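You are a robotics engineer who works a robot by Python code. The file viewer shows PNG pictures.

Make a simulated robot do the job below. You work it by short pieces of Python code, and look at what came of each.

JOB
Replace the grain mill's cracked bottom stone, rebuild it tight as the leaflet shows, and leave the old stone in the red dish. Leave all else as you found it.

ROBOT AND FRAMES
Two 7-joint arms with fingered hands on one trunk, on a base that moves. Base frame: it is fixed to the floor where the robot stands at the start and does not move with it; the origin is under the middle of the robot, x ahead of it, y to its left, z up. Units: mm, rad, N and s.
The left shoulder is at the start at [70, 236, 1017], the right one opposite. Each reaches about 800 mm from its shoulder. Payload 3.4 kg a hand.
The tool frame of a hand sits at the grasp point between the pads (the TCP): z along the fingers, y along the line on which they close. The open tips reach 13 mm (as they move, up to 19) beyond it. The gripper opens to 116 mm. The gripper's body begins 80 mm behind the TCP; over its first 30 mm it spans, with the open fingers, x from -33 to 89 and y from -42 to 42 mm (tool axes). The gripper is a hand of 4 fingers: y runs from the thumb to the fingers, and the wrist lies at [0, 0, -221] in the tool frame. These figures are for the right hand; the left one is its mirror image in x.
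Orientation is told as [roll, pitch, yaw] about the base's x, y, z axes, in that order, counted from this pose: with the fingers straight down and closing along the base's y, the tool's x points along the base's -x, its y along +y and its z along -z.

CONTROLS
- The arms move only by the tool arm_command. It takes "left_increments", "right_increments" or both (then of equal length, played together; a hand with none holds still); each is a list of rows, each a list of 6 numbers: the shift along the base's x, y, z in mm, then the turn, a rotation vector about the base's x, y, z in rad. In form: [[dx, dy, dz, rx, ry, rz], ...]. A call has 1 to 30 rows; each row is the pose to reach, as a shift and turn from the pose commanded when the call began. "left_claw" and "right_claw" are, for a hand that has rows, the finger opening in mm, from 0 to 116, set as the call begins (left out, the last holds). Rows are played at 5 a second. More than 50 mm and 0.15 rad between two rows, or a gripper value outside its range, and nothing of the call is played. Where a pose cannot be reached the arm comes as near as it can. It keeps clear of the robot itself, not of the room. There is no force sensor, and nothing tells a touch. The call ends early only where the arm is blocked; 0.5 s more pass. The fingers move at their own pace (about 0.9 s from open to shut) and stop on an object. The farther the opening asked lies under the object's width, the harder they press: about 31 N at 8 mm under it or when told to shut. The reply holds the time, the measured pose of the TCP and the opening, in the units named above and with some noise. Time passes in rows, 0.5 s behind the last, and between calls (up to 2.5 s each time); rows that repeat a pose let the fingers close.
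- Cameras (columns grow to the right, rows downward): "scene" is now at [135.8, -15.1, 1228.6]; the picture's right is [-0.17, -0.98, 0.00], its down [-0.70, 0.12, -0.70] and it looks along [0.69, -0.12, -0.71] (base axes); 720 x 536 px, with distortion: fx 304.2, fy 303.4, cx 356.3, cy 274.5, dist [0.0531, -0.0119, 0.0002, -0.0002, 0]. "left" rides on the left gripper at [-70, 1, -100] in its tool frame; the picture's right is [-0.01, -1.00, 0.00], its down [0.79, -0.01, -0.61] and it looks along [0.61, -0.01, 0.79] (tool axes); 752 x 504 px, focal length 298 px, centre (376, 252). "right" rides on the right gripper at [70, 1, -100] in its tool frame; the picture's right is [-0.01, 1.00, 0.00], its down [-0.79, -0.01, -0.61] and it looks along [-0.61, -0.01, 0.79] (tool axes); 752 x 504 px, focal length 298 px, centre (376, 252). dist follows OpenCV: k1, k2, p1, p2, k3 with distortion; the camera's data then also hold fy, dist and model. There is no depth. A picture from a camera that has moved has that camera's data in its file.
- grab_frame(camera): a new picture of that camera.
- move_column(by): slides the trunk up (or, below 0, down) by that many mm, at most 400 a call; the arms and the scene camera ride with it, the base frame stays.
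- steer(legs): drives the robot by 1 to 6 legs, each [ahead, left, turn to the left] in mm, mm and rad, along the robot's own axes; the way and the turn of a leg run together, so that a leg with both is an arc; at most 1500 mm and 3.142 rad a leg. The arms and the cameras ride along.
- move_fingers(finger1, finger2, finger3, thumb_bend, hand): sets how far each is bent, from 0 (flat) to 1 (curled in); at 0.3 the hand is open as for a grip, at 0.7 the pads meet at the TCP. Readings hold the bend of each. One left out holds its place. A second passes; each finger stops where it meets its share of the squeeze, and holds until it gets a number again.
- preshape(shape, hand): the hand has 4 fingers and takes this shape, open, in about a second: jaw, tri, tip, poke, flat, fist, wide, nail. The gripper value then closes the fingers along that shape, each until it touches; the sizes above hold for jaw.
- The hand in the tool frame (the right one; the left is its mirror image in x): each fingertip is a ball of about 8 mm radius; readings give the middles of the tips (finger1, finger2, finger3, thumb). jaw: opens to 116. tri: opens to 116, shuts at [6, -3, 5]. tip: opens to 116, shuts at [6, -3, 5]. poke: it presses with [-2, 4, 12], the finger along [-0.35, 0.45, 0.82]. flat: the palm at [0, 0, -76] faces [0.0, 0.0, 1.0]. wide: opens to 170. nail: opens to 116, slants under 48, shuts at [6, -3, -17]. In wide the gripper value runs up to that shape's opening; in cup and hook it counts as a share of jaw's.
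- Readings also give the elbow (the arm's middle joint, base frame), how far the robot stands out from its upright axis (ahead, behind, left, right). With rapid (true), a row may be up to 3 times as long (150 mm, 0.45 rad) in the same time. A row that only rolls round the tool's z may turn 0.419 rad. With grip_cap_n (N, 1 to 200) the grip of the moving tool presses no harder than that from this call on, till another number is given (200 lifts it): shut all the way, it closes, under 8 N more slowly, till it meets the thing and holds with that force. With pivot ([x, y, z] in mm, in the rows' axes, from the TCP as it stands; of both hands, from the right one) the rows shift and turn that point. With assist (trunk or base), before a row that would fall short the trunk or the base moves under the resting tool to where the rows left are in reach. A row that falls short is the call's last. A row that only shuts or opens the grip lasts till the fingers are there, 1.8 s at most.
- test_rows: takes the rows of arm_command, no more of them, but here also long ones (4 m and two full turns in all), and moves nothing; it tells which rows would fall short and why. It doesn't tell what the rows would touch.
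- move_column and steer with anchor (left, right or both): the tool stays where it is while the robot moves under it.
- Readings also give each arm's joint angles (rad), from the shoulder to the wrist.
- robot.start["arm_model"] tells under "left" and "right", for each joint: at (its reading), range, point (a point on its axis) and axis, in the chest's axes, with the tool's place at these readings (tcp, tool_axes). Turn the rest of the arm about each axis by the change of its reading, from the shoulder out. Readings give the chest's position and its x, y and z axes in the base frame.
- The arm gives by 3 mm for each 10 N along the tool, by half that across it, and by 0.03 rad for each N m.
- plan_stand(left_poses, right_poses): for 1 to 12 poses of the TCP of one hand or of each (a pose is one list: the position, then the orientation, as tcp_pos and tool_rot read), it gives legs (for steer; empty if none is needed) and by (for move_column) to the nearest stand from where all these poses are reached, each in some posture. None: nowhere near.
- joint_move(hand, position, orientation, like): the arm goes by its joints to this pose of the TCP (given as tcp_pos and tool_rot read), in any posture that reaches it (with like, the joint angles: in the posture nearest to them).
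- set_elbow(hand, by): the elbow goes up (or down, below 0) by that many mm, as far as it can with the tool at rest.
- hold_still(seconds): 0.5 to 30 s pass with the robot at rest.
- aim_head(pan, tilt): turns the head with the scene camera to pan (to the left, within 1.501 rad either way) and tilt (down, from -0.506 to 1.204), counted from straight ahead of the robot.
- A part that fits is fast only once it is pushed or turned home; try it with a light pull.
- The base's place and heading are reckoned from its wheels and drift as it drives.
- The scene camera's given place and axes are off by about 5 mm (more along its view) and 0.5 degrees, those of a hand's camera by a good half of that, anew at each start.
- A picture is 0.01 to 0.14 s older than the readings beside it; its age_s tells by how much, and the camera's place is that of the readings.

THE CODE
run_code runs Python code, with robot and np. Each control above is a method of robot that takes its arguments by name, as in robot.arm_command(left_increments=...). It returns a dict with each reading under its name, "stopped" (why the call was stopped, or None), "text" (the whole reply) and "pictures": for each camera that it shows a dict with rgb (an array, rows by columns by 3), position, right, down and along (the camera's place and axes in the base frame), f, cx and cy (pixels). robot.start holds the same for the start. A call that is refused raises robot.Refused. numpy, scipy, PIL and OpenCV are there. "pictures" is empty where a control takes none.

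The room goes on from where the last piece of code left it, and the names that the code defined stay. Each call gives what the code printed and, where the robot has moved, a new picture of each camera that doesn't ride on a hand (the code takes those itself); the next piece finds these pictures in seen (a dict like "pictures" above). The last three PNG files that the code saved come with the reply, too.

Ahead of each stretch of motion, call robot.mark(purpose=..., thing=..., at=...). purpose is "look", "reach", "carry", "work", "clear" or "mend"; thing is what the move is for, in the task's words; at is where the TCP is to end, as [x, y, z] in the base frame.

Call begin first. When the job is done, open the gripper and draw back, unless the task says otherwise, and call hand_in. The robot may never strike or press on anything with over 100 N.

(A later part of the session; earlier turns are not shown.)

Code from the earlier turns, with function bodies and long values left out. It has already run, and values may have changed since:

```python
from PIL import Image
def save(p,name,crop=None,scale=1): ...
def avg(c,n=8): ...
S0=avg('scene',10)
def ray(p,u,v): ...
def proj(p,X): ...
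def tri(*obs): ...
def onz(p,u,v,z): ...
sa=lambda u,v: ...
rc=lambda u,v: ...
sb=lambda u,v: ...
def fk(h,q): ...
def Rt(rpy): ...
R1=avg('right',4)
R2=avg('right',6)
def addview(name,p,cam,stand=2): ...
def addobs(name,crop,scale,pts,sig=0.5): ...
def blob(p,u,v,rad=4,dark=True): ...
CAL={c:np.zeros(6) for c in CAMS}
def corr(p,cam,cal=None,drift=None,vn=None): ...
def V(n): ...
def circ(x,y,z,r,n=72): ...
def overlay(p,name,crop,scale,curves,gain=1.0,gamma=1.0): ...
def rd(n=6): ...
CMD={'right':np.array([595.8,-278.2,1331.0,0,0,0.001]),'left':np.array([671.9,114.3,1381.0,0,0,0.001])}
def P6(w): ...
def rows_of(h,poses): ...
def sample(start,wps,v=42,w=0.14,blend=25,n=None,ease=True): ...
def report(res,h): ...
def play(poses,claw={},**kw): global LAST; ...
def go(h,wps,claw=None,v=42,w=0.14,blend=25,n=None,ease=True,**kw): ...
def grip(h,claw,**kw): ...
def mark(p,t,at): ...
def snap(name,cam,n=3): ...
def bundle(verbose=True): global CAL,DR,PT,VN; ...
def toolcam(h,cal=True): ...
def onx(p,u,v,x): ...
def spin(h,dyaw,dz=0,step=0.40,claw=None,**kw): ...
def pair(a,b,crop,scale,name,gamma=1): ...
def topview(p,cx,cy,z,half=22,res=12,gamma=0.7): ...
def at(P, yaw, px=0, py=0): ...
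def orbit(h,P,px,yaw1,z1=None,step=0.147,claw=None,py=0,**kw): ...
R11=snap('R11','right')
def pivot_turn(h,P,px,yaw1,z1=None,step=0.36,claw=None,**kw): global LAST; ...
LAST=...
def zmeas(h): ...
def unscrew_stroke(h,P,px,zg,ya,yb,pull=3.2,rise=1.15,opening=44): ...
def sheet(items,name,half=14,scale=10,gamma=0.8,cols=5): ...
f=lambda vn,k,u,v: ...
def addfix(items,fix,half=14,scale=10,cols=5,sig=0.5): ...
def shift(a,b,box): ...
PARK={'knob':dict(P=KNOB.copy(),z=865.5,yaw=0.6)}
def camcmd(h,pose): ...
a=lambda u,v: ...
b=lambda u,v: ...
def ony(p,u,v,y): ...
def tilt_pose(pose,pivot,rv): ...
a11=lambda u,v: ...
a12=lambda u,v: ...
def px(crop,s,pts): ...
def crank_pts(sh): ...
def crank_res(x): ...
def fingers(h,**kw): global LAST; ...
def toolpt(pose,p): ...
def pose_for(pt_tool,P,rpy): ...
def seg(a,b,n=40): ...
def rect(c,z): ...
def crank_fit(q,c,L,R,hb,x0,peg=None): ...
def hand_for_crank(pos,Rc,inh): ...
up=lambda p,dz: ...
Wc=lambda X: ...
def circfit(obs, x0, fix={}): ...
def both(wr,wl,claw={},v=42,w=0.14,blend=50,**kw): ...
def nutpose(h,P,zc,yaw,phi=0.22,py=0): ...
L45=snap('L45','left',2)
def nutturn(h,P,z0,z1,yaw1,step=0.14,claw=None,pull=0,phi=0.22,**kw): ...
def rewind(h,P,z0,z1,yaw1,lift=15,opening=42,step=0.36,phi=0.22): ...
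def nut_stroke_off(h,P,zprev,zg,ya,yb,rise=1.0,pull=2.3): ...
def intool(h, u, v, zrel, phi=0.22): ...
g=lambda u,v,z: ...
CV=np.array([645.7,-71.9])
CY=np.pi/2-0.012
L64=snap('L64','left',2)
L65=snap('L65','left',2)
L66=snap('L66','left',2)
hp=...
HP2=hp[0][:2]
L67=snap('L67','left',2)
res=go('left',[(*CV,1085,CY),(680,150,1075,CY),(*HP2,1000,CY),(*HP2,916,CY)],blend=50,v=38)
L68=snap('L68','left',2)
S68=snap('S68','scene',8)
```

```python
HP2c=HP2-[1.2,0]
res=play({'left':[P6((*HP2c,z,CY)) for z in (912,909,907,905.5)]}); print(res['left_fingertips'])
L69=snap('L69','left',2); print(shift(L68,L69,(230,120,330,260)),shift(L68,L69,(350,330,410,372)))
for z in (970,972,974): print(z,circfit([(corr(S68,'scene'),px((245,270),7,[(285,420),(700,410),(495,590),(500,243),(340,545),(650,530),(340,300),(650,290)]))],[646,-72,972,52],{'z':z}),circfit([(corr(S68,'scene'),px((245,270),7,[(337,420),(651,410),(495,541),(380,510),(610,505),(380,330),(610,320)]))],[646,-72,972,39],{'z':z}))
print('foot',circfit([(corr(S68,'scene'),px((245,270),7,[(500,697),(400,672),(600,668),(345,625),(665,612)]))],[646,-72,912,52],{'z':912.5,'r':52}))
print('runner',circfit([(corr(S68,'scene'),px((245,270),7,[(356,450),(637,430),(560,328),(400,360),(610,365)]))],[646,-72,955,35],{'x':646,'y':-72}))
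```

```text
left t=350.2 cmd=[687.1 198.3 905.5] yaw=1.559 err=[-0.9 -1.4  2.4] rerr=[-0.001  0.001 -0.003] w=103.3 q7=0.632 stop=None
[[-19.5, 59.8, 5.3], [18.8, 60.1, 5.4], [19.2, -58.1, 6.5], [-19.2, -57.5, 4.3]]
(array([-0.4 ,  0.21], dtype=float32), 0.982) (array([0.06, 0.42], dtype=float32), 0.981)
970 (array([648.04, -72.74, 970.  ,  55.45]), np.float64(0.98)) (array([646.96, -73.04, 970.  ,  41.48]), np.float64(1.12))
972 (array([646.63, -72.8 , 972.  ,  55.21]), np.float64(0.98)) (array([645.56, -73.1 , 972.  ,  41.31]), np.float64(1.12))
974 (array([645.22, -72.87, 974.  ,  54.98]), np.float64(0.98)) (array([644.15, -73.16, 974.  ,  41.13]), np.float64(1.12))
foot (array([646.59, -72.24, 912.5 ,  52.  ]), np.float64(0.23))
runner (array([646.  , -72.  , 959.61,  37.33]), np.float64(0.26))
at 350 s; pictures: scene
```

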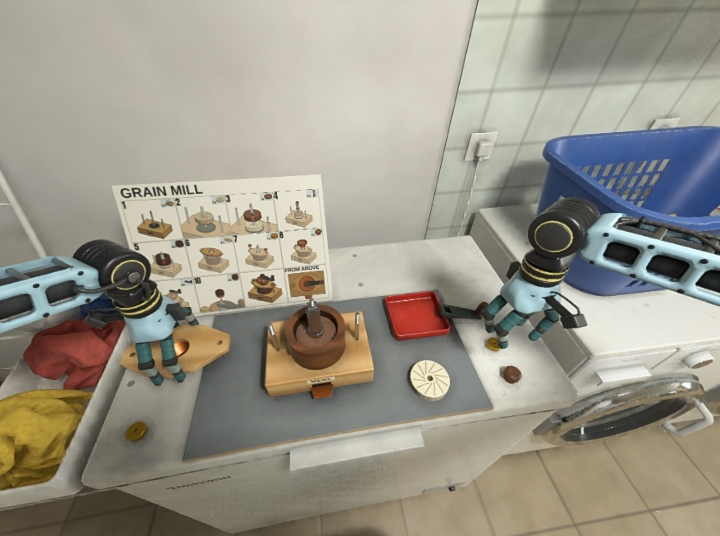

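```python
PARK['cover']=dict(P=HP2c.copy(),z=907.3,yaw=CY)
mark('clear','cover',(*HP2c,960))
play({'left':[P6((*HP2c,907.3,CY))]}); play({'left':[CMD['left'].copy()]*2},{'left':116})
L70=snap('L70','left',2); print(shift(L69,L70,(230,120,330,260)))
def lean(h,P,z,yaw,th,pt=(0,0,5)):
    # th>0: camera side down
    s=-1 if h=='right' else 1
    return pose_for(pt,[P[0],P[1],z],np.array([0,th*s,yaw]))
HO=np.array([645.6,-72.3]); HY=np.pi/2-0.012
mark('reach','housing',lean('left',HO,955,HY,0.55))
wps=[(*HP2c,945,CY),lean('left',(670,90),1085,HY,0.3),lean('left',HO,1090,HY,0.55),lean('left',HO,1030,HY,0.55)]
ps=sample(CMD['left'],wps,blend=30,v=38)
print(robot.test_rows(left_increments=rows_of('left',ps+[lean('left',HO,955,HY,0.55),lean('left',HO,1110,HY,0.55),lean('left',(570,100),1100,HY,0.55),lean('left',(570,100),901,HY,0.55)]))['text'])
res=play({'left':ps})
L71=snap('L71','left',3)
pair(L69,L70,(156,0,616,420),1.5,'a.png',0.8); save(L71,'b.png',(136,0,636,400),2.6)
```

```text
left t=351.0 cmd=[687.1 198.3 907.3] yaw=1.559 err=[-0.9 -1.5  0.7] rerr=[-0.001  0.001 -0.003] w=103.3 q7=0.634 stop=None
left t=352.2 cmd=[687.1 198.3 907.3] yaw=1.559 err=[ 1.8 -1.2  0.5] rerr=[-0.001  0.    -0.003] w=115.4 q7=0.635 stop=None
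(array([-3.63,  0.3 ], dtype=float32), 0.638)
every row is in reach
left fingertips at the last pose, as now bent (base frame): [[504.0, 117.0, 892.0], [504.0, 85.0, 912.0], [636.0, 83.0, 911.0], [636.0, 115.0, 891.0]]
left t=356.0 cmd=[ 645.6  -69.7 1034.3] yaw=1.559 err=[ 0.2 -0.4 -0.4] rerr=[0.001 0.002 0.   ] w=115.4 q7=0.955 stop=None
at 356 s; pictures: scene, a.png, b.png
```

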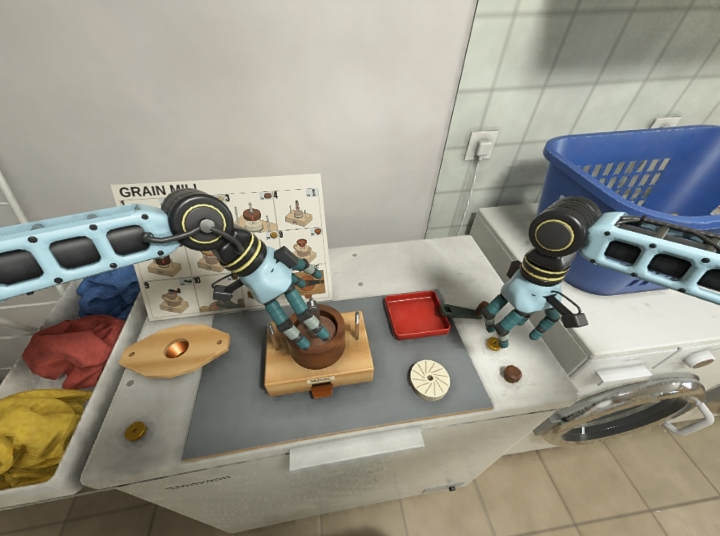

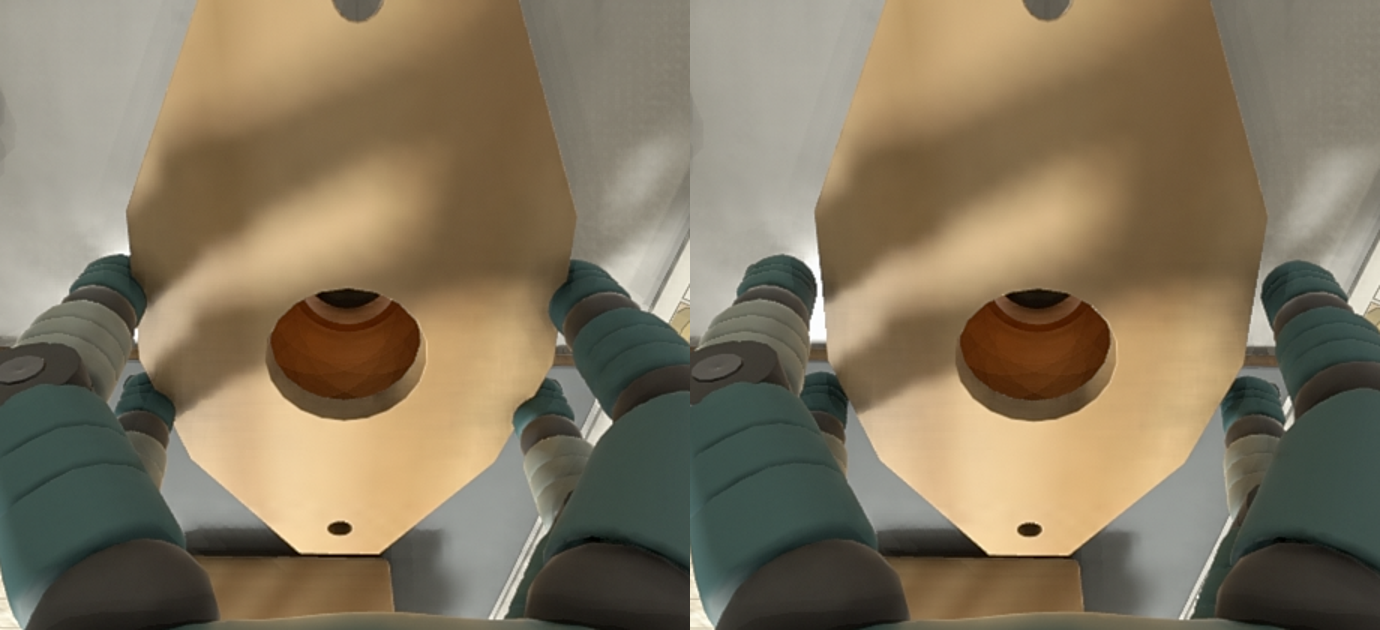

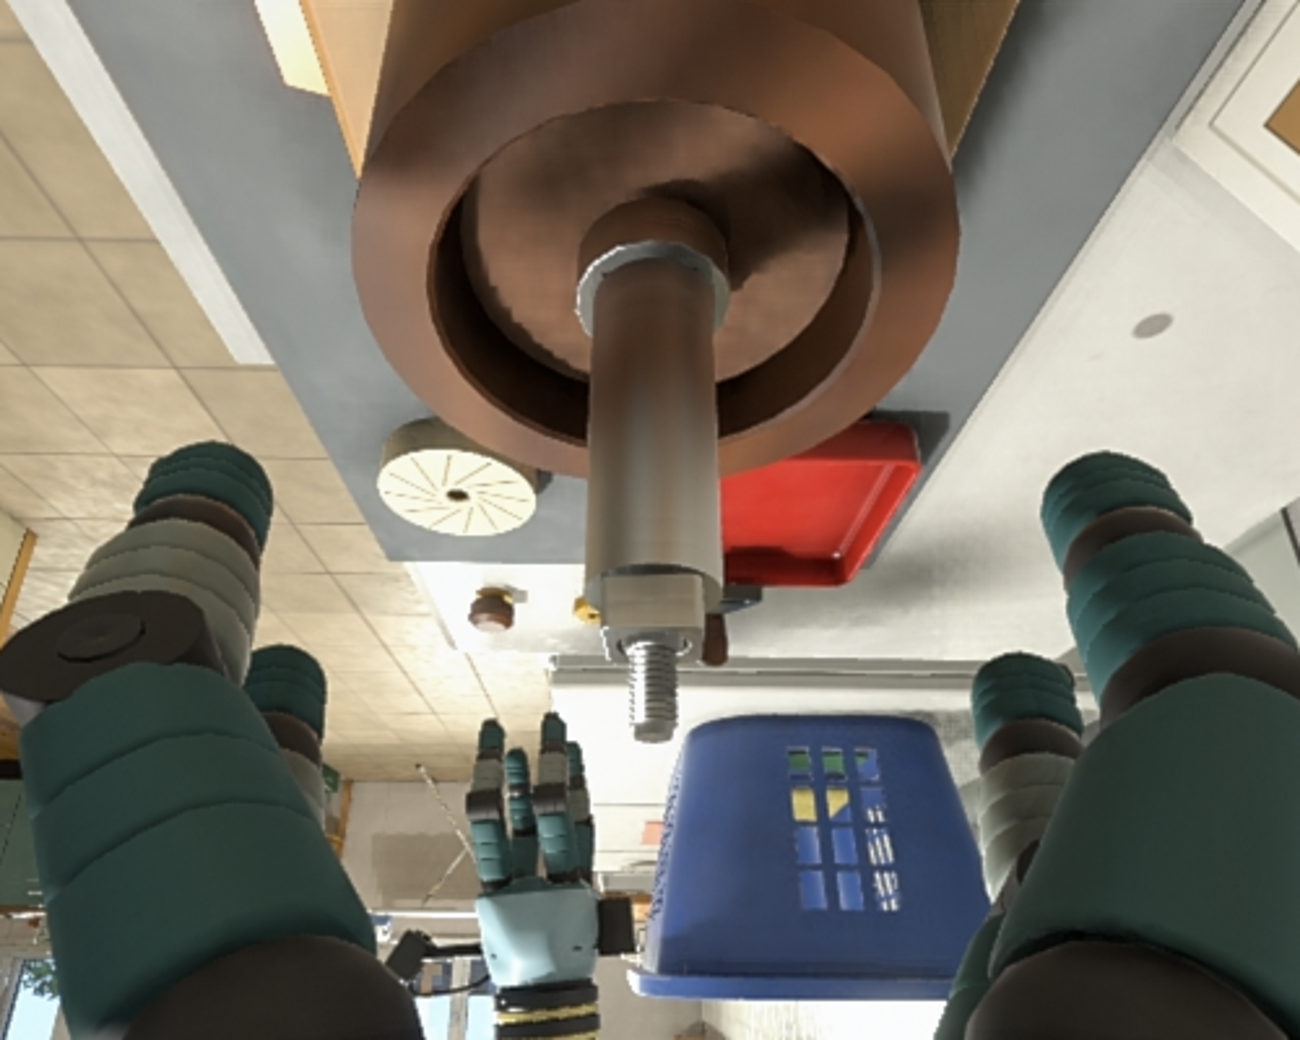

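```python
addobs('L71',(136,0),2.6,dict(spin=(654,733),hole=(457,494),dot1=(1152,325),matFR=(386,561)),0.6)
bundle(False); print({k:PT[k].round(1) for k in ('spin','studL','studR','hole','matFR')},VN['L71'],CAL['left'])
q=V('L71'); s68=corr(S68,'scene'); c7=(136,0)
out=px(c7,2.6,[(351,250),(960,235),(375,160),(935,140),(440,420),(870,408),(540,468),(770,462)])
inn=px(c7,2.6,[(427,275),(882,260),(660,100),(520,135),(800,142),(500,405),(810,400)])
print('outer',circfit([(q,out)],[646,-72,972,55],{'z':972.3}),circfit([(q,out),(s68,px((245,270),7,[(285,420),(700,410),(495,590),(500,243),(340,545),(650,530),(340,300),(650,290)]))],[646,-72,972,55]))
print('inner',circfit([(q,inn)],[646,-72,972,41],{'z':972.3}))
print('runner',circfit([(q,px(c7,2.6,[(463,225),(850,215),(500,310),(815,305),(560,365),(750,367)]))],[646,-72,958,36],{'x':646,'y':-72}))
print('flange top',circfit([(q,px(c7,2.6,[(577,295),(731,295),(655,241),(600,262),(710,260)]))],[646,-72,968,15],{'x':646,'y':-72}),'flange foot',circfit([(q,px(c7,2.6,[(655,196),(600,220),(710,218)]))],[646,-72,958,15],{'x':646,'y':-72,'r':15}))
g=lambda u,v,y:ony(q,136+u/2.6-.5,v/2.6-.5,y)
print('sq front',g(608,574,-64.4),g(700,574,-64.4),g(606,627,-64.4),g(703,627,-64.4),'shaft',g(588,500,-72),g(719,500,-72),'spindle',g(628,700,-72),g(677,700,-72))
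save(L71,'a.png',(270,260,400,400),8)
```

```text
{'spin': array([ 645.7,  -72. , 1051.7]), 'studL': array([647.1,   5.4, 998. ]), 'studR': array([ 644.6, -149.9,  998.2]), 'hole': array([ 556.6, -280.6,  875.7]), 'matFR': array([ 492.3, -382.3,  858.2])} [ 0.3531 -0.3096  0.2272 -0.0018 -0.0003  0.0014] [-4.7648  0.2636 -1.3366 -0.001  -0.0007 -0.0023]
outer (array([645.59, -71.32, 972.3 ,  53.65]), np.float64(1.28)) (array([645.69, -72.82, 970.84,  54.42]), np.float64(1.69))
inner (array([645.77, -70.85, 972.3 ,  40.74]), np.float64(1.08))
runner (array([646.  , -72.  , 954.99,  36.77]), np.float64(3.01))
flange top (array([646.  , -72.  , 967.79,  14.74]), np.float64(0.64)) flange foot (array([646.  , -72.  , 957.49,  15.  ]), np.float64(0.88))
sq front [ 638.5  -64.4 1028.6] [ 652.7  -64.4 1028.5] [ 638.4  -64.4 1037.5] [ 652.9  -64.4 1037.4] shaft [ 634.6  -72.  1010.5] [ 657.1  -72.  1010.4] spindle [ 641.7  -72.  1046.5] [ 649.3  -72.  1046.5]
at 356 s; pictures: a.png
```

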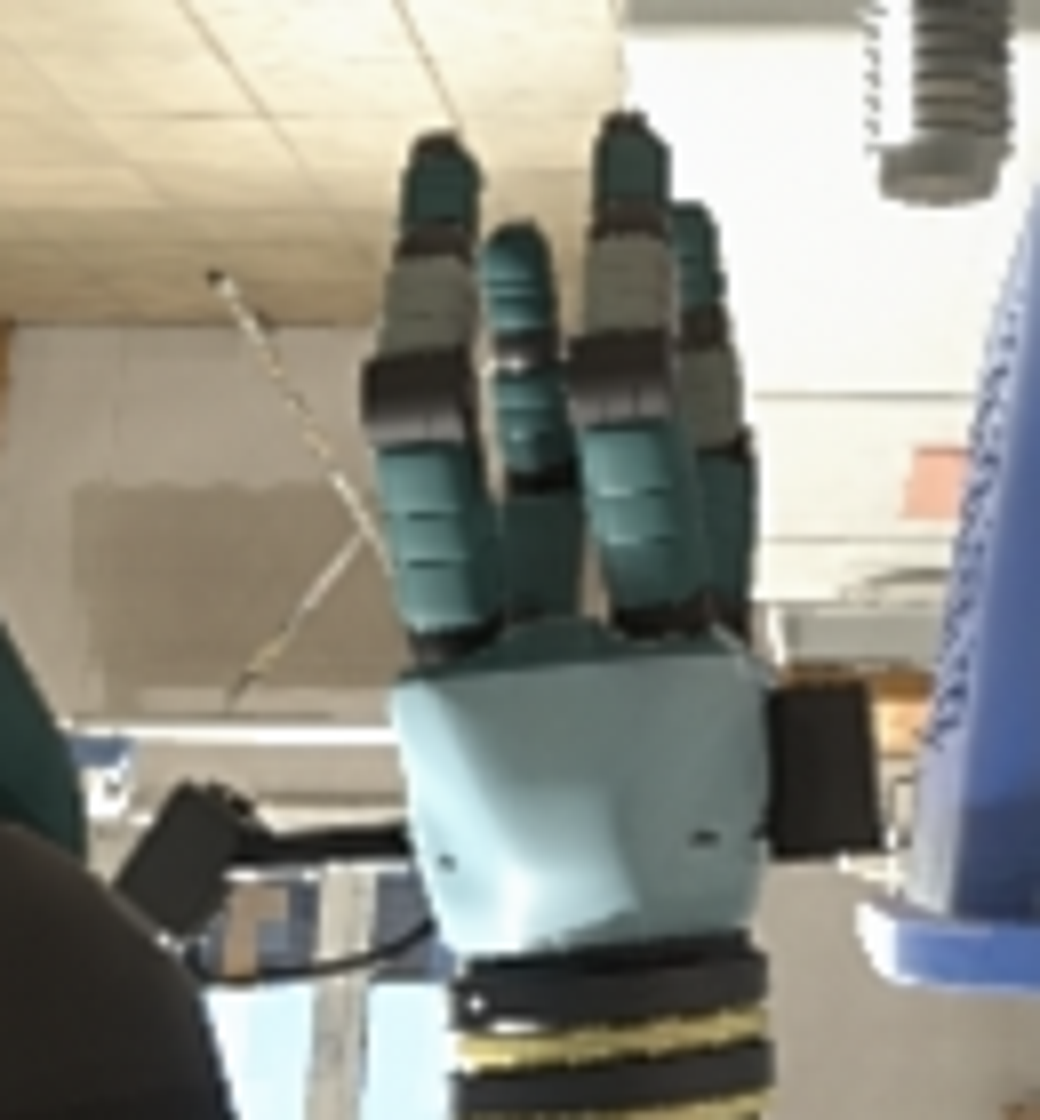

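```python
Rr=Rt(LAST['right_tool_rot']); pr=np.array(LAST['right_tcp_pos'])
def inright(u,v,y):
    o,d=ray(V('L71'),270+u/8-.5,260+v/8-.5); o=Rr.T@(o-pr); d=Rr.T@d; return (o+d*(y-o[1])/d[1]).round(0)
print('box',inright(862,685,8),inright(882,850,8),'palm dome',inright(560,618,0),'cam',inright(195,783,8),inright(112,890,8),inright(165,935,8),'tip',inright(630,115,31))
HO=np.array([645.4,-71.8])
mark('reach','housing',lean('left',HO,954.5,HY,0.55))
res=go('left',[lean('left',HO,954.5,HY,0.55)],v=22)
L72=snap('L72','left',2)
res=play({'left':[CMD['left'].copy()]*3},{'left':93}); print(res['left_fingertips'])
L73=snap('L73','left',1); L73=snap('L73','left',2); S73=snap('S73','scene',4)
pair(L72,L73,(156,0,616,420),1.5,'a.png',0.7); save(S73,'b.png',(200,240,400,410),6)
```

```text
box [-53.   8. -91.] [ -54.    8. -120.] palm dome [  4.   0. -73.] cam [ 73.   8. -97.] [  89.    8. -114.] [  79.    8. -123.] tip [-21.  31.  16.]
left t=357.8 cmd=[645.4 -69.2 958.8] yaw=1.559 err=[-0.6  0.6  0.8] rerr=[0.001 0.002 0.   ] w=115.4 q7=0.902 stop=None
left t=359.1 cmd=[645.4 -69.2 958.8] yaw=1.559 err=[-0.4  0.3  1.1] rerr=[ 0.001  0.001 -0.001] w=104.0 q7=0.901 stop=None
[[-19.6, 57.2, 6.3], [18.5, 60.0, 5.8], [19.1, -58.5, 6.2], [-19.0, -54.7, 5.4]]
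at 359 s; pictures: scene, a.png, b.png
```

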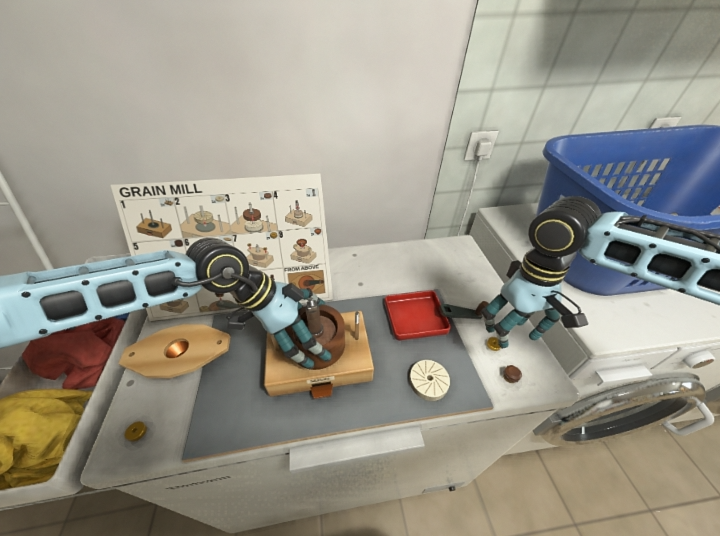

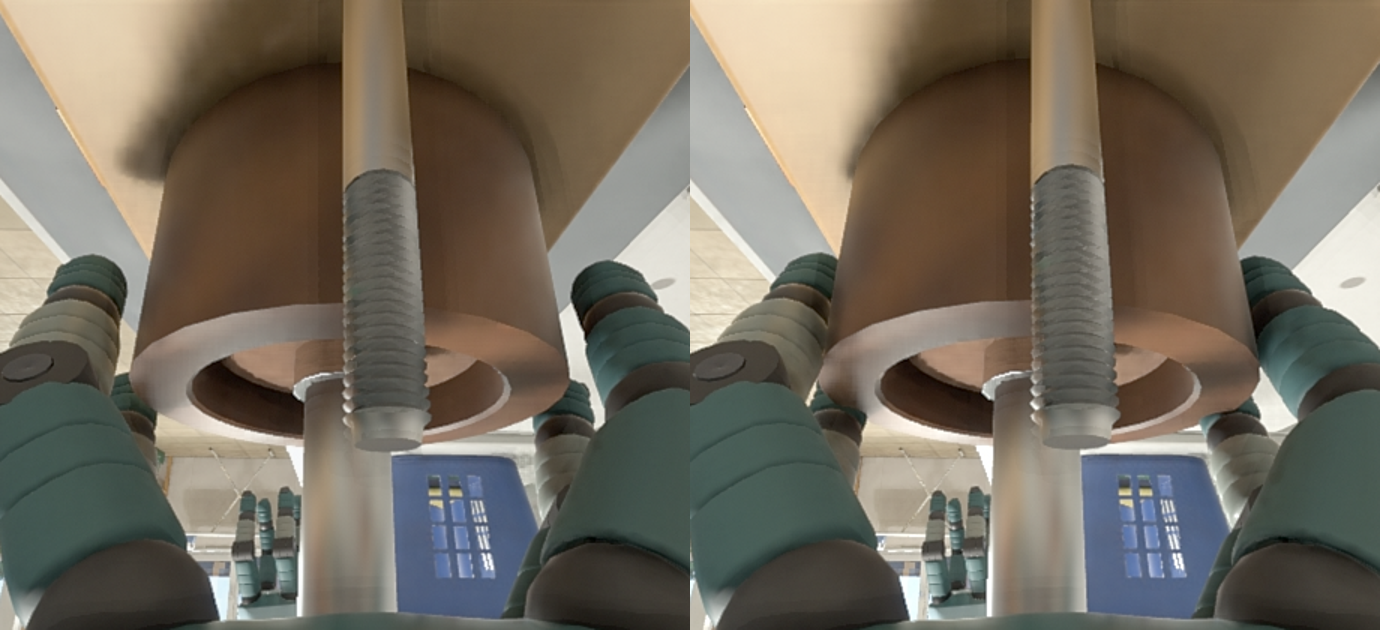

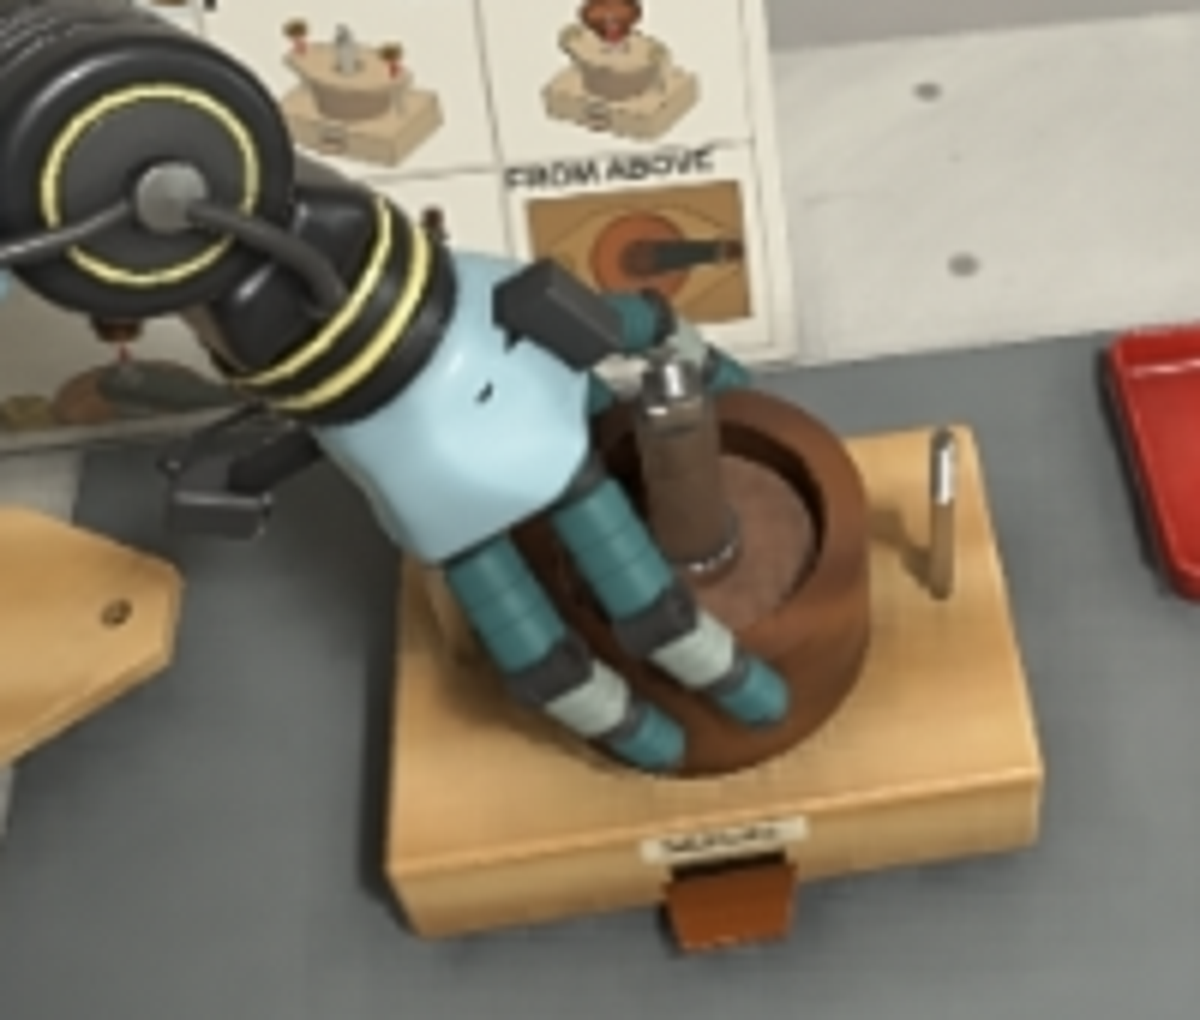

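```python
mark('carry','housing',lean('left',HO,1110,HY,0.55))
res=play({'left':[lean('left',HO,954.5+z,HY,0.55) for z in (3,9,17,26)]}); print(res['left_fingertips'])
L74=snap('L74','left',2)
pair(L73,L74,(156,0,616,420),1.5,'a.png',0.7)
```

```text
left t=360.4 cmd=[645.4 -69.2 984.8] yaw=1.559 err=[-0.4  0.1  0.9] rerr=[0.001 0.002 0.   ] w=104.0 q7=0.925 stop=None
[[-19.6, 57.2, 6.3], [18.5, 60.0, 5.8], [19.1, -58.5, 6.2], [-19.9, -55.6, 5.9]]
at 360 s; pictures: scene, a.png
```

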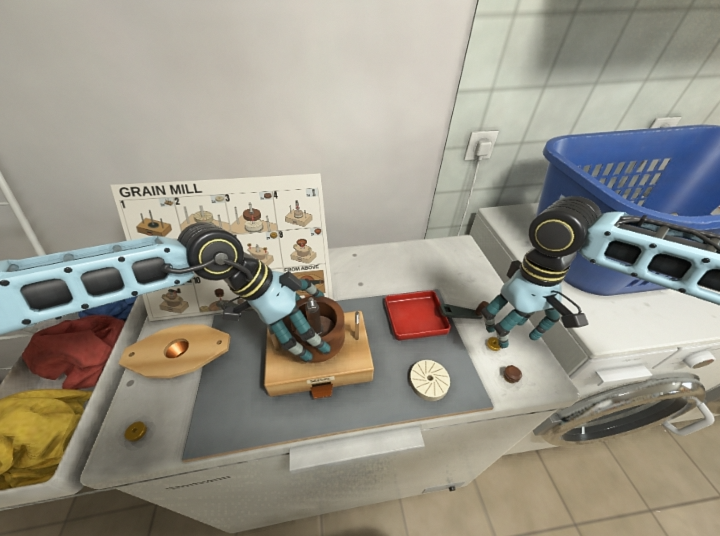

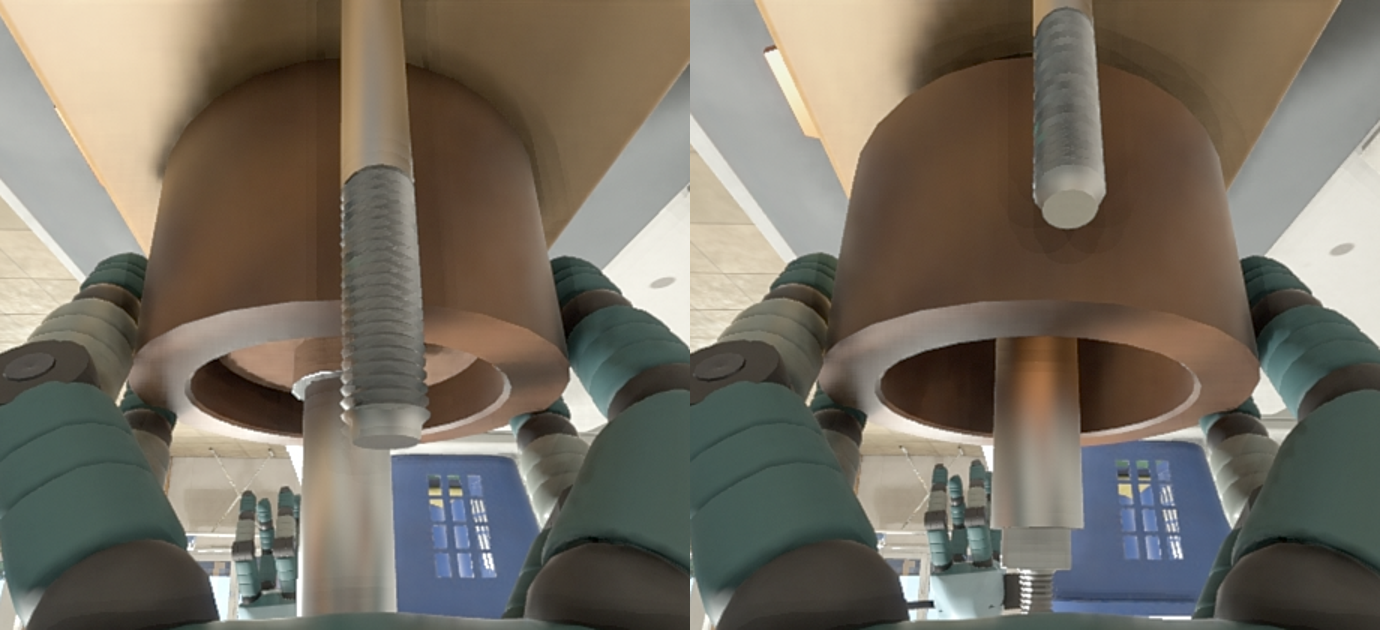

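```python
HOP_=np.array([570.,102.])
mark('carry','housing',lean('left',HOP_,901,HY,0.55))
res=go('left',[lean('left',HO,1125,HY,0.55),lean('left',(600,40),1115,HY,0.55),lean('left',HOP_,1030,HY,0.55),lean('left',HOP_,908,HY,0.55)],blend=14,v=34)
res=play({'left':[lean('left',HOP_,z,HY,0.55) for z in (904,901.5,899.7)]})
L75=snap('L75','left',2); S75=snap('S75','scene',8)
pair(L74,L75,(156,0,616,420),1.5,'a.png',0.7); save(S75,'b.png',(245,270,405,410),7)
```

```text
left t=365.2 cmd=[570.  104.6 912.3] yaw=1.559 err=[ 0.5 -0.6 -0.1] rerr=[0.001 0.002 0.   ] w=104.0 q7=0.543 stop=None
left t=366.4 cmd=[570.  104.6 904. ] yaw=1.559 err=[ 0.3 -0.3  1.8] rerr=[0.001 0.002 0.   ] w=104.0 q7=0.534 stop=None
at 366 s; pictures: scene, a.png, b.png
```

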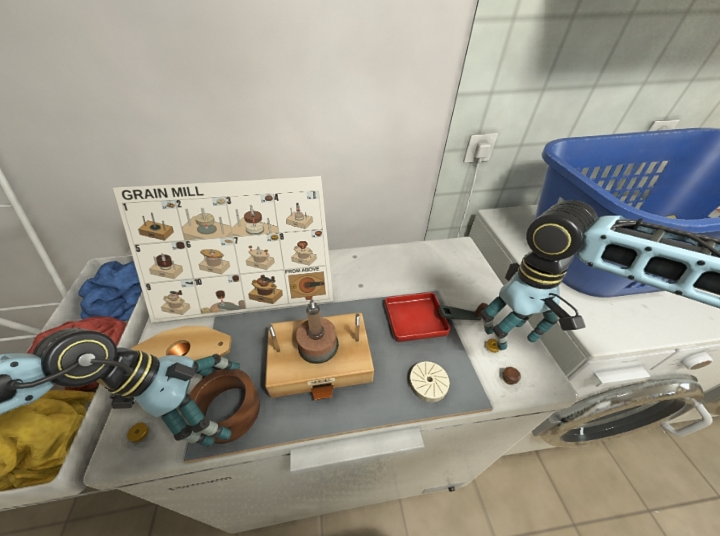

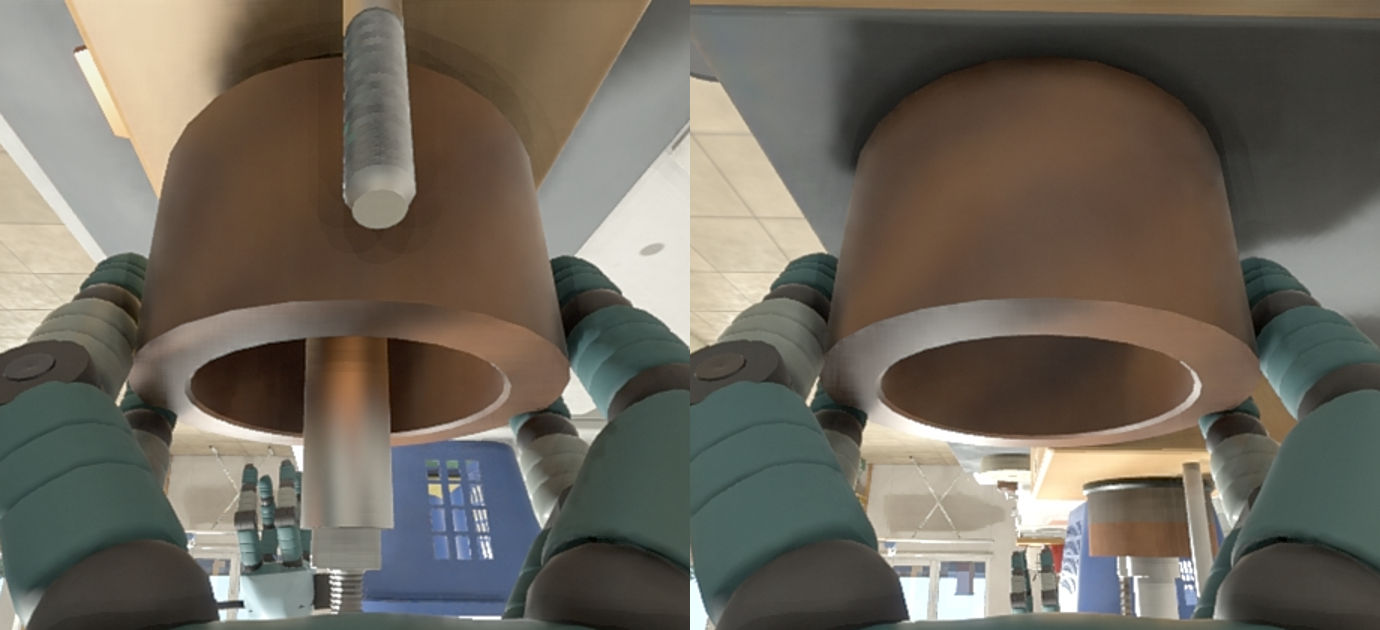

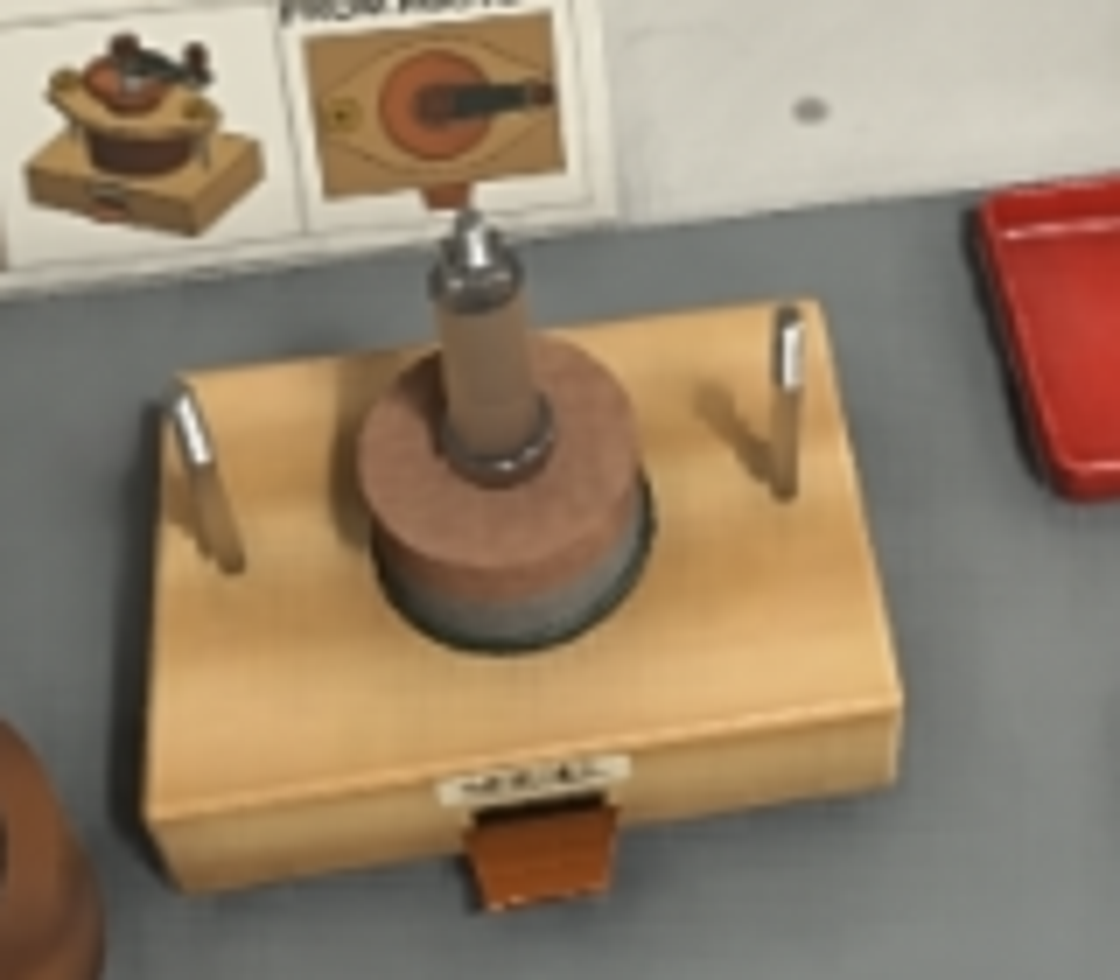

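```python
L75=snap('L75','left',6)
save(np.clip(255*(L75['rgb']/255)**0.75,0,255),'a.png',(400,290,520,420),9)
print(corr(L75,'left')['position'])
save(np.rot90(R11['rgb'],2),'b.png',(0,0,1,1))
a=np.clip(255*(S0['rgb']/255)**1,0,255); 
Image.fromarray(np.hstack([np.array(Image.fromarray(np.rot90(p['rgb'],2).astype(np.uint8)).crop(c).resize((660,660),Image.BICUBIC)) for p,c in ((R1,(235,125,345,235)),(R2,(195,170,305,280)))])).save('b.png')
save(S0,'c.png',(185,45,340,105),8)
```

```text
[566.146  218.4754 954.06  ]
at 366 s; pictures: a.png, b.png, c.png
```

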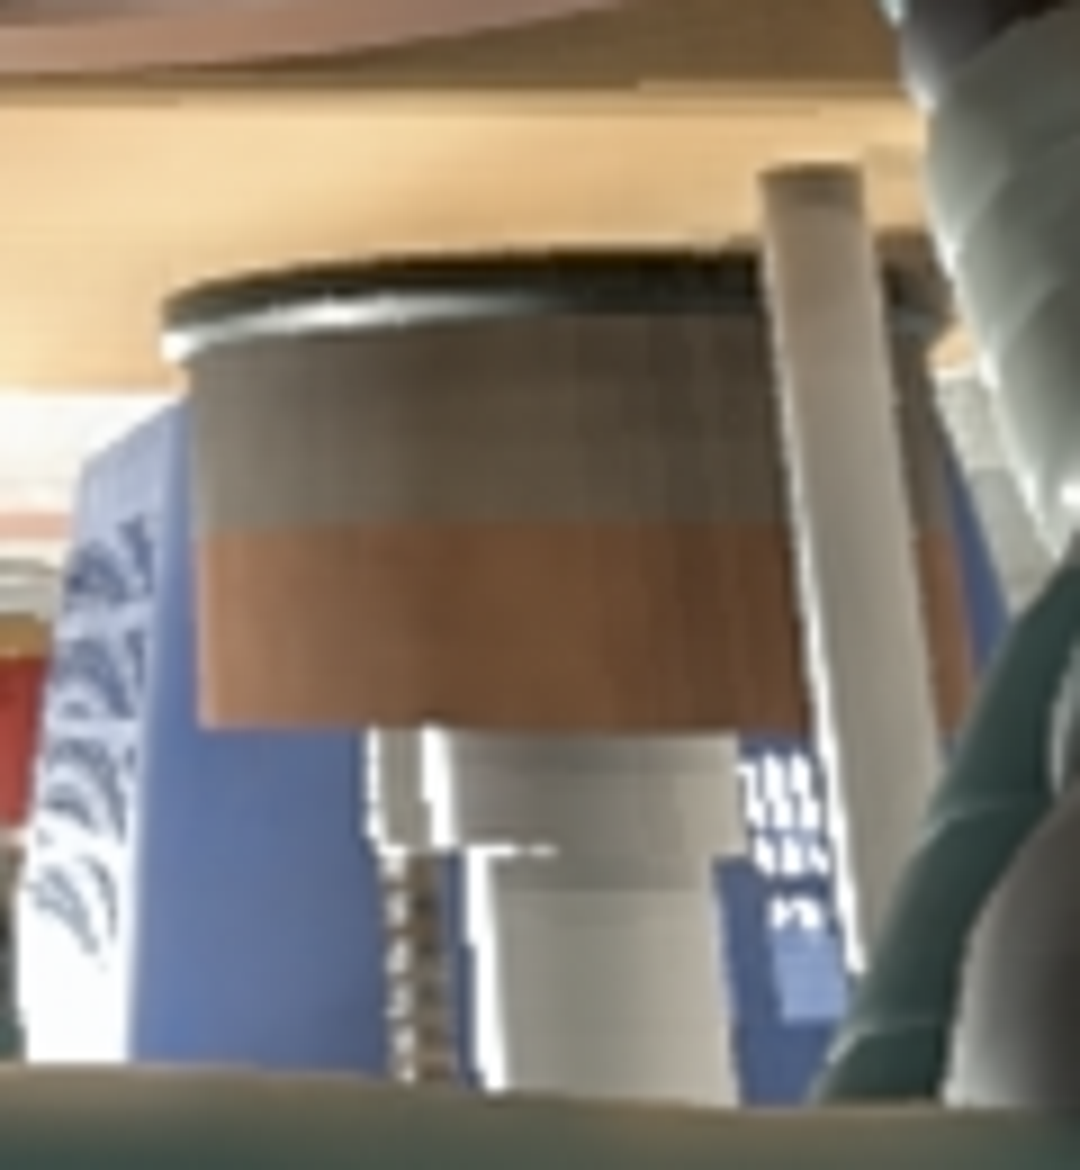

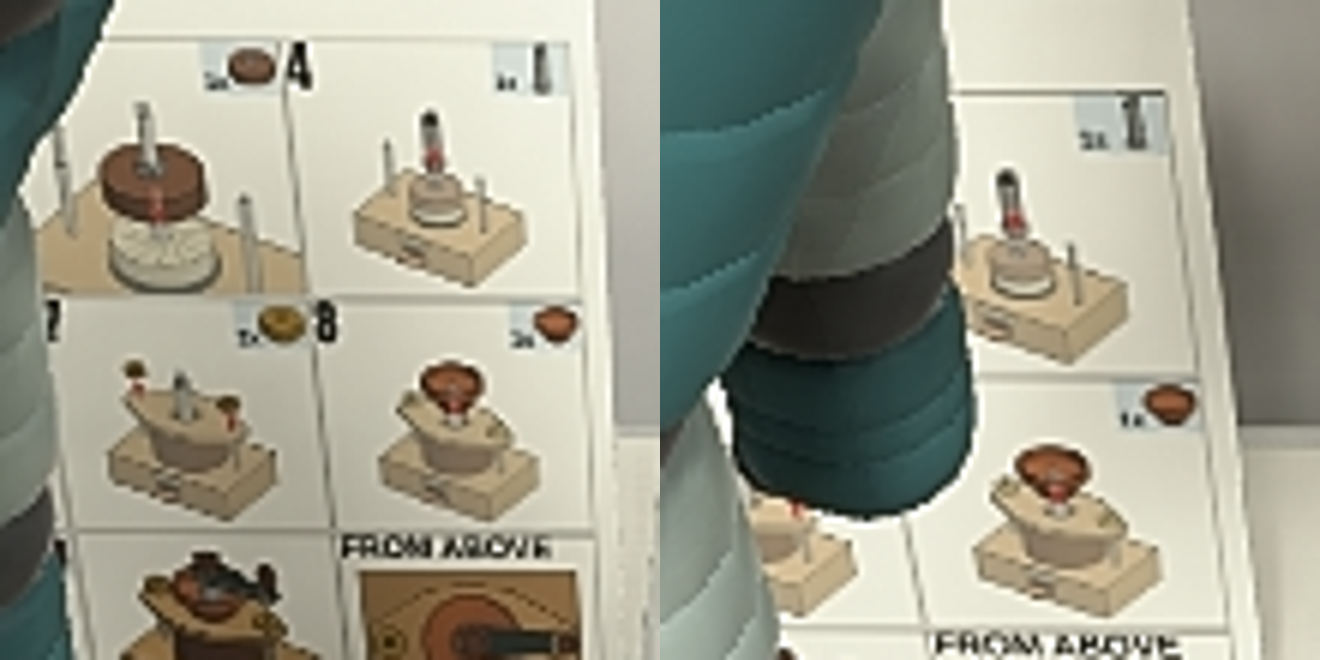

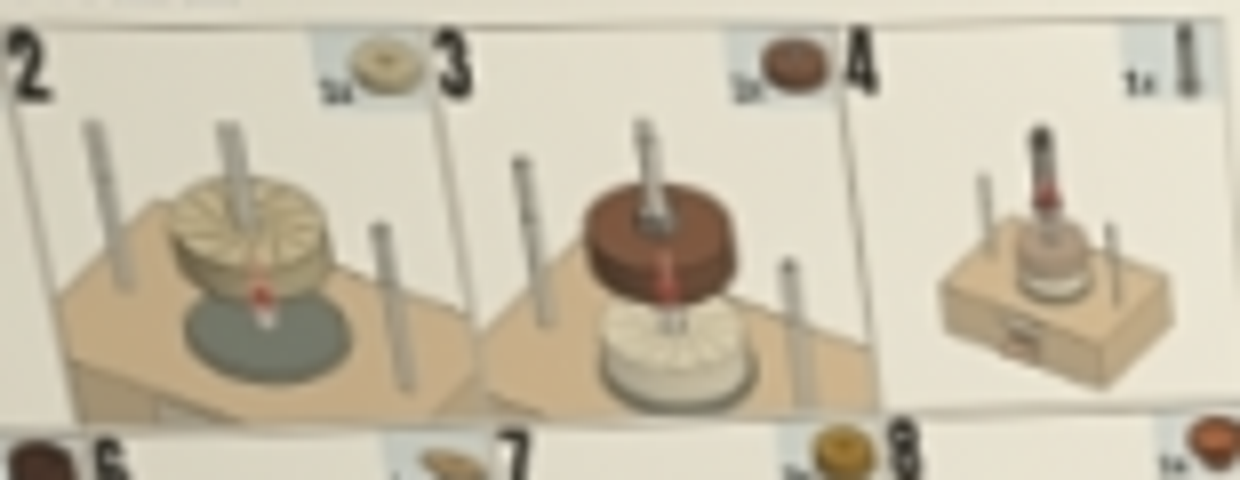

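```python
q=corr(L75,'left')
def oncyl(q,u,v,C,r):
    o,d=ray(q,u,v); a=d[:2]@d[:2]; b=2*(o[:2]-C)@d[:2]; c=(o[:2]-C)@(o[:2]-C)-r*r
    t=(-b-np.sqrt(max(b*b-4*a*c,0)))/(2*a); return (o+d*t).round(1)
AX=np.array([645.8,-72.0])
g=lambda u,v,r:oncyl(q,400+u/9-.5,290+v/9-.5,AX,r)
print('bed foot',g(560,252,39.5),'bed top',g(560,290,39.5),'stone foot',g(560,317,36.5),'joint',g(570,523,36.5),'top',g(590,732,36.5),'flange top',g(600,855,15))
print('stud foot',oncyl(q,400+812/9-.5,290+163/9-.5,np.array([647.1,5.4]),3.5))
def silh(q,u,v,C):
    o,d=ray(q,u,v); return round(float(np.cross(d[:2]/np.linalg.norm(d[:2]),C-o[:2])),1)
print('radius',[silh(q,400+u/9-.5,290+v/9-.5,AX) for u,v in [(190,400),(945,480),(200,650),(968,650),(163,320)]])
print('new stone',circfit([(V('R49'),px((0,0),1.6,[(988,295),(945,250),(870,272),(835,335),(905,392),(965,360)])),(V('L63'),px((136,0),2.6,[(392,725),(538,725),(465,674),(467,782)])),(V('R3'),px((280,60),3.5,[(108,390),(281,395),(193,310),(198,476)]))],[556,-280,877,36]))
```

```text
bed foot [636.1 -33.7 914.7] bed top [635.8 -33.8 918.1] stone foot [636.4 -36.7 920.2] joint [635.6 -37.  938.5] top [635.7 -36.9 956.1] flange top [641.2 -57.7 967. ]
stud foot [644.9   8.1 914.2]
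radius [38.9, -35.7, 39.0, -35.6, 41.4]
new stone (array([ 557.32, -280.21,  876.33,   38.03]), np.float64(0.57))
at 366 s; pictures: none, as the robot has not moved
```

```python
S80=snap('S80','scene',4); L80=snap('L80','left',4); R80=snap('R80','right',4)
save(S80,'s.png',(160,60,600,400),2.2); save(L80,'l.png'); save(R80,'r.png')
```

```text
at 366 s; pictures: s.png, l.png, r.png
```

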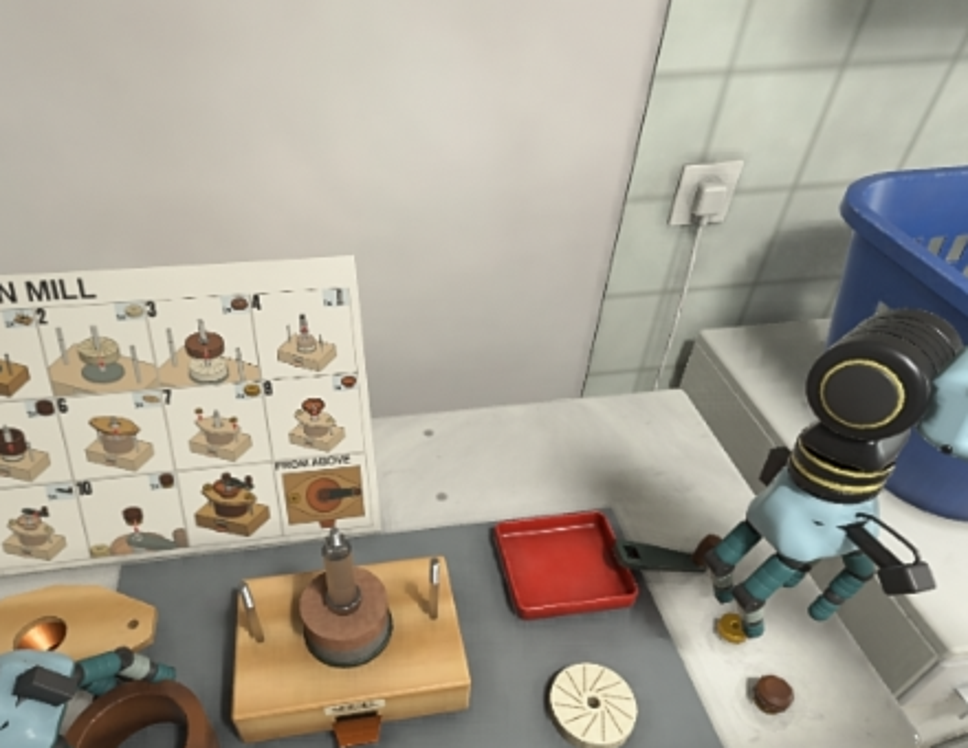

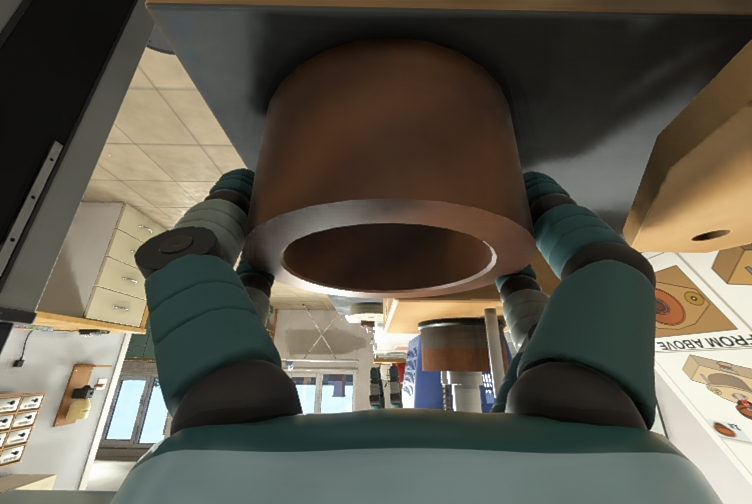

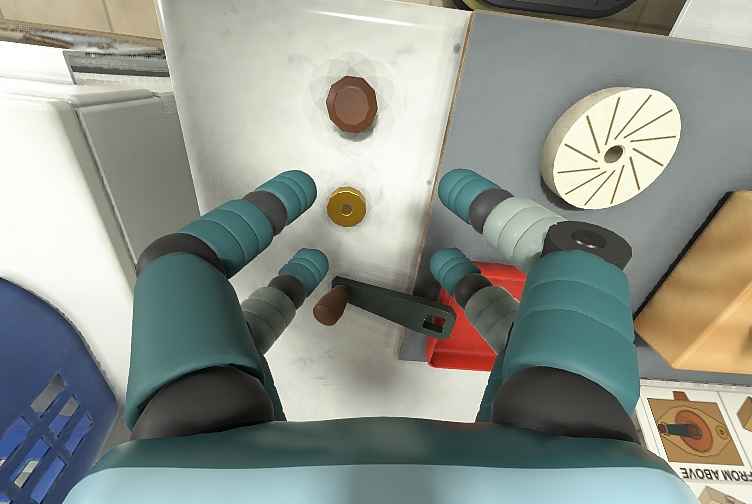

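```python
q=V('S80')
overlay(q,'s.png',(60,230,460,470),2.4,[circ(700,65,858.3,15),circ(700,65,942,8),circ(570,102,917,54),circ(556.8,-280.3,876.3,38),circ(713,-297,880,37.5)])
def test(h,wps,v=100,w=0.35):
    ps=sample(CMD[h],wps,v,w,25,None,False)
    if len(ps)>30: ps=[ps[int(round(i))] for i in np.linspace(0,len(ps)-1,30)]
    r=robot.test_rows(**{h+'_increments':rows_of(h,ps)})
    print(len(ps),r['text'][:900])
SY=2.3; SP=(700,65)
runL=lambda z,P=AX,yaw=np.pi,th=0.8: lean('left',P,z,yaw,th,(-19,0,5))
stR=lambda P,z,yaw=0,th=0.8: lean('right',P,z,yaw,th,(19,0,5))
test('left',[up(CMD['left'],60),nutpose('left',AX,1060,SY,0),nutpose('left',AX,1022,SY,0),nutpose('left',AX,1135,SY,0),nutpose('left',SP,1135,SY,0),nutpose('left',SP,924,SY,0),nutpose('left',SP,1060,SY,0)])
test('left',[up(CMD['left'],60),nutpose('left',SP,1060,SY,0),runL(1075,(600,-72)),runL(947),runL(1080),runL(1080,(600,130))])
test('right',[stR((600,-200),1080),stR(AX,1080),stR(AX,929),stR(AX,1080),stR((713,-297),1000),stR((713,-297),872),stR((713,-297),930),stR((557,-280),930),stR((557,-280),868)])
```

```text
9 every row is in reach
left fingertips at the last pose, as now bent (base frame): [[632.0, 55.0, 1059.0], [656.0, 26.0, 1059.0], [743.0, 103.0, 1059.0], [716.0, 130.0, 1059.0]]
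11 left hand would fall short: row 11 (row 11: joint 4 at its end (1 is at the shoulder); short by 45.0 mm and 0.0 rad; the last pose is in reach with the trunk moved by -100.0 mm; with assist the robot looks for a place from which the rows are in reach)
left fingertips at the last pose, as now bent (base frame): [[601.0, 73.0, 1080.0], [627.0, 71.0, 1107.0], [627.0, 187.0, 1107.0], [601.0, 185.0, 1080.0]]
13 every row is in reach
right fingertips at the last pose, as now bent (base frame): [[557.0, -249.0, 868.0], [583.0, -249.0, 895.0], [583.0, -311.0, 895.0], [557.0, -311.0, 868.0]]
at 366 s; pictures: scene, s.png
```

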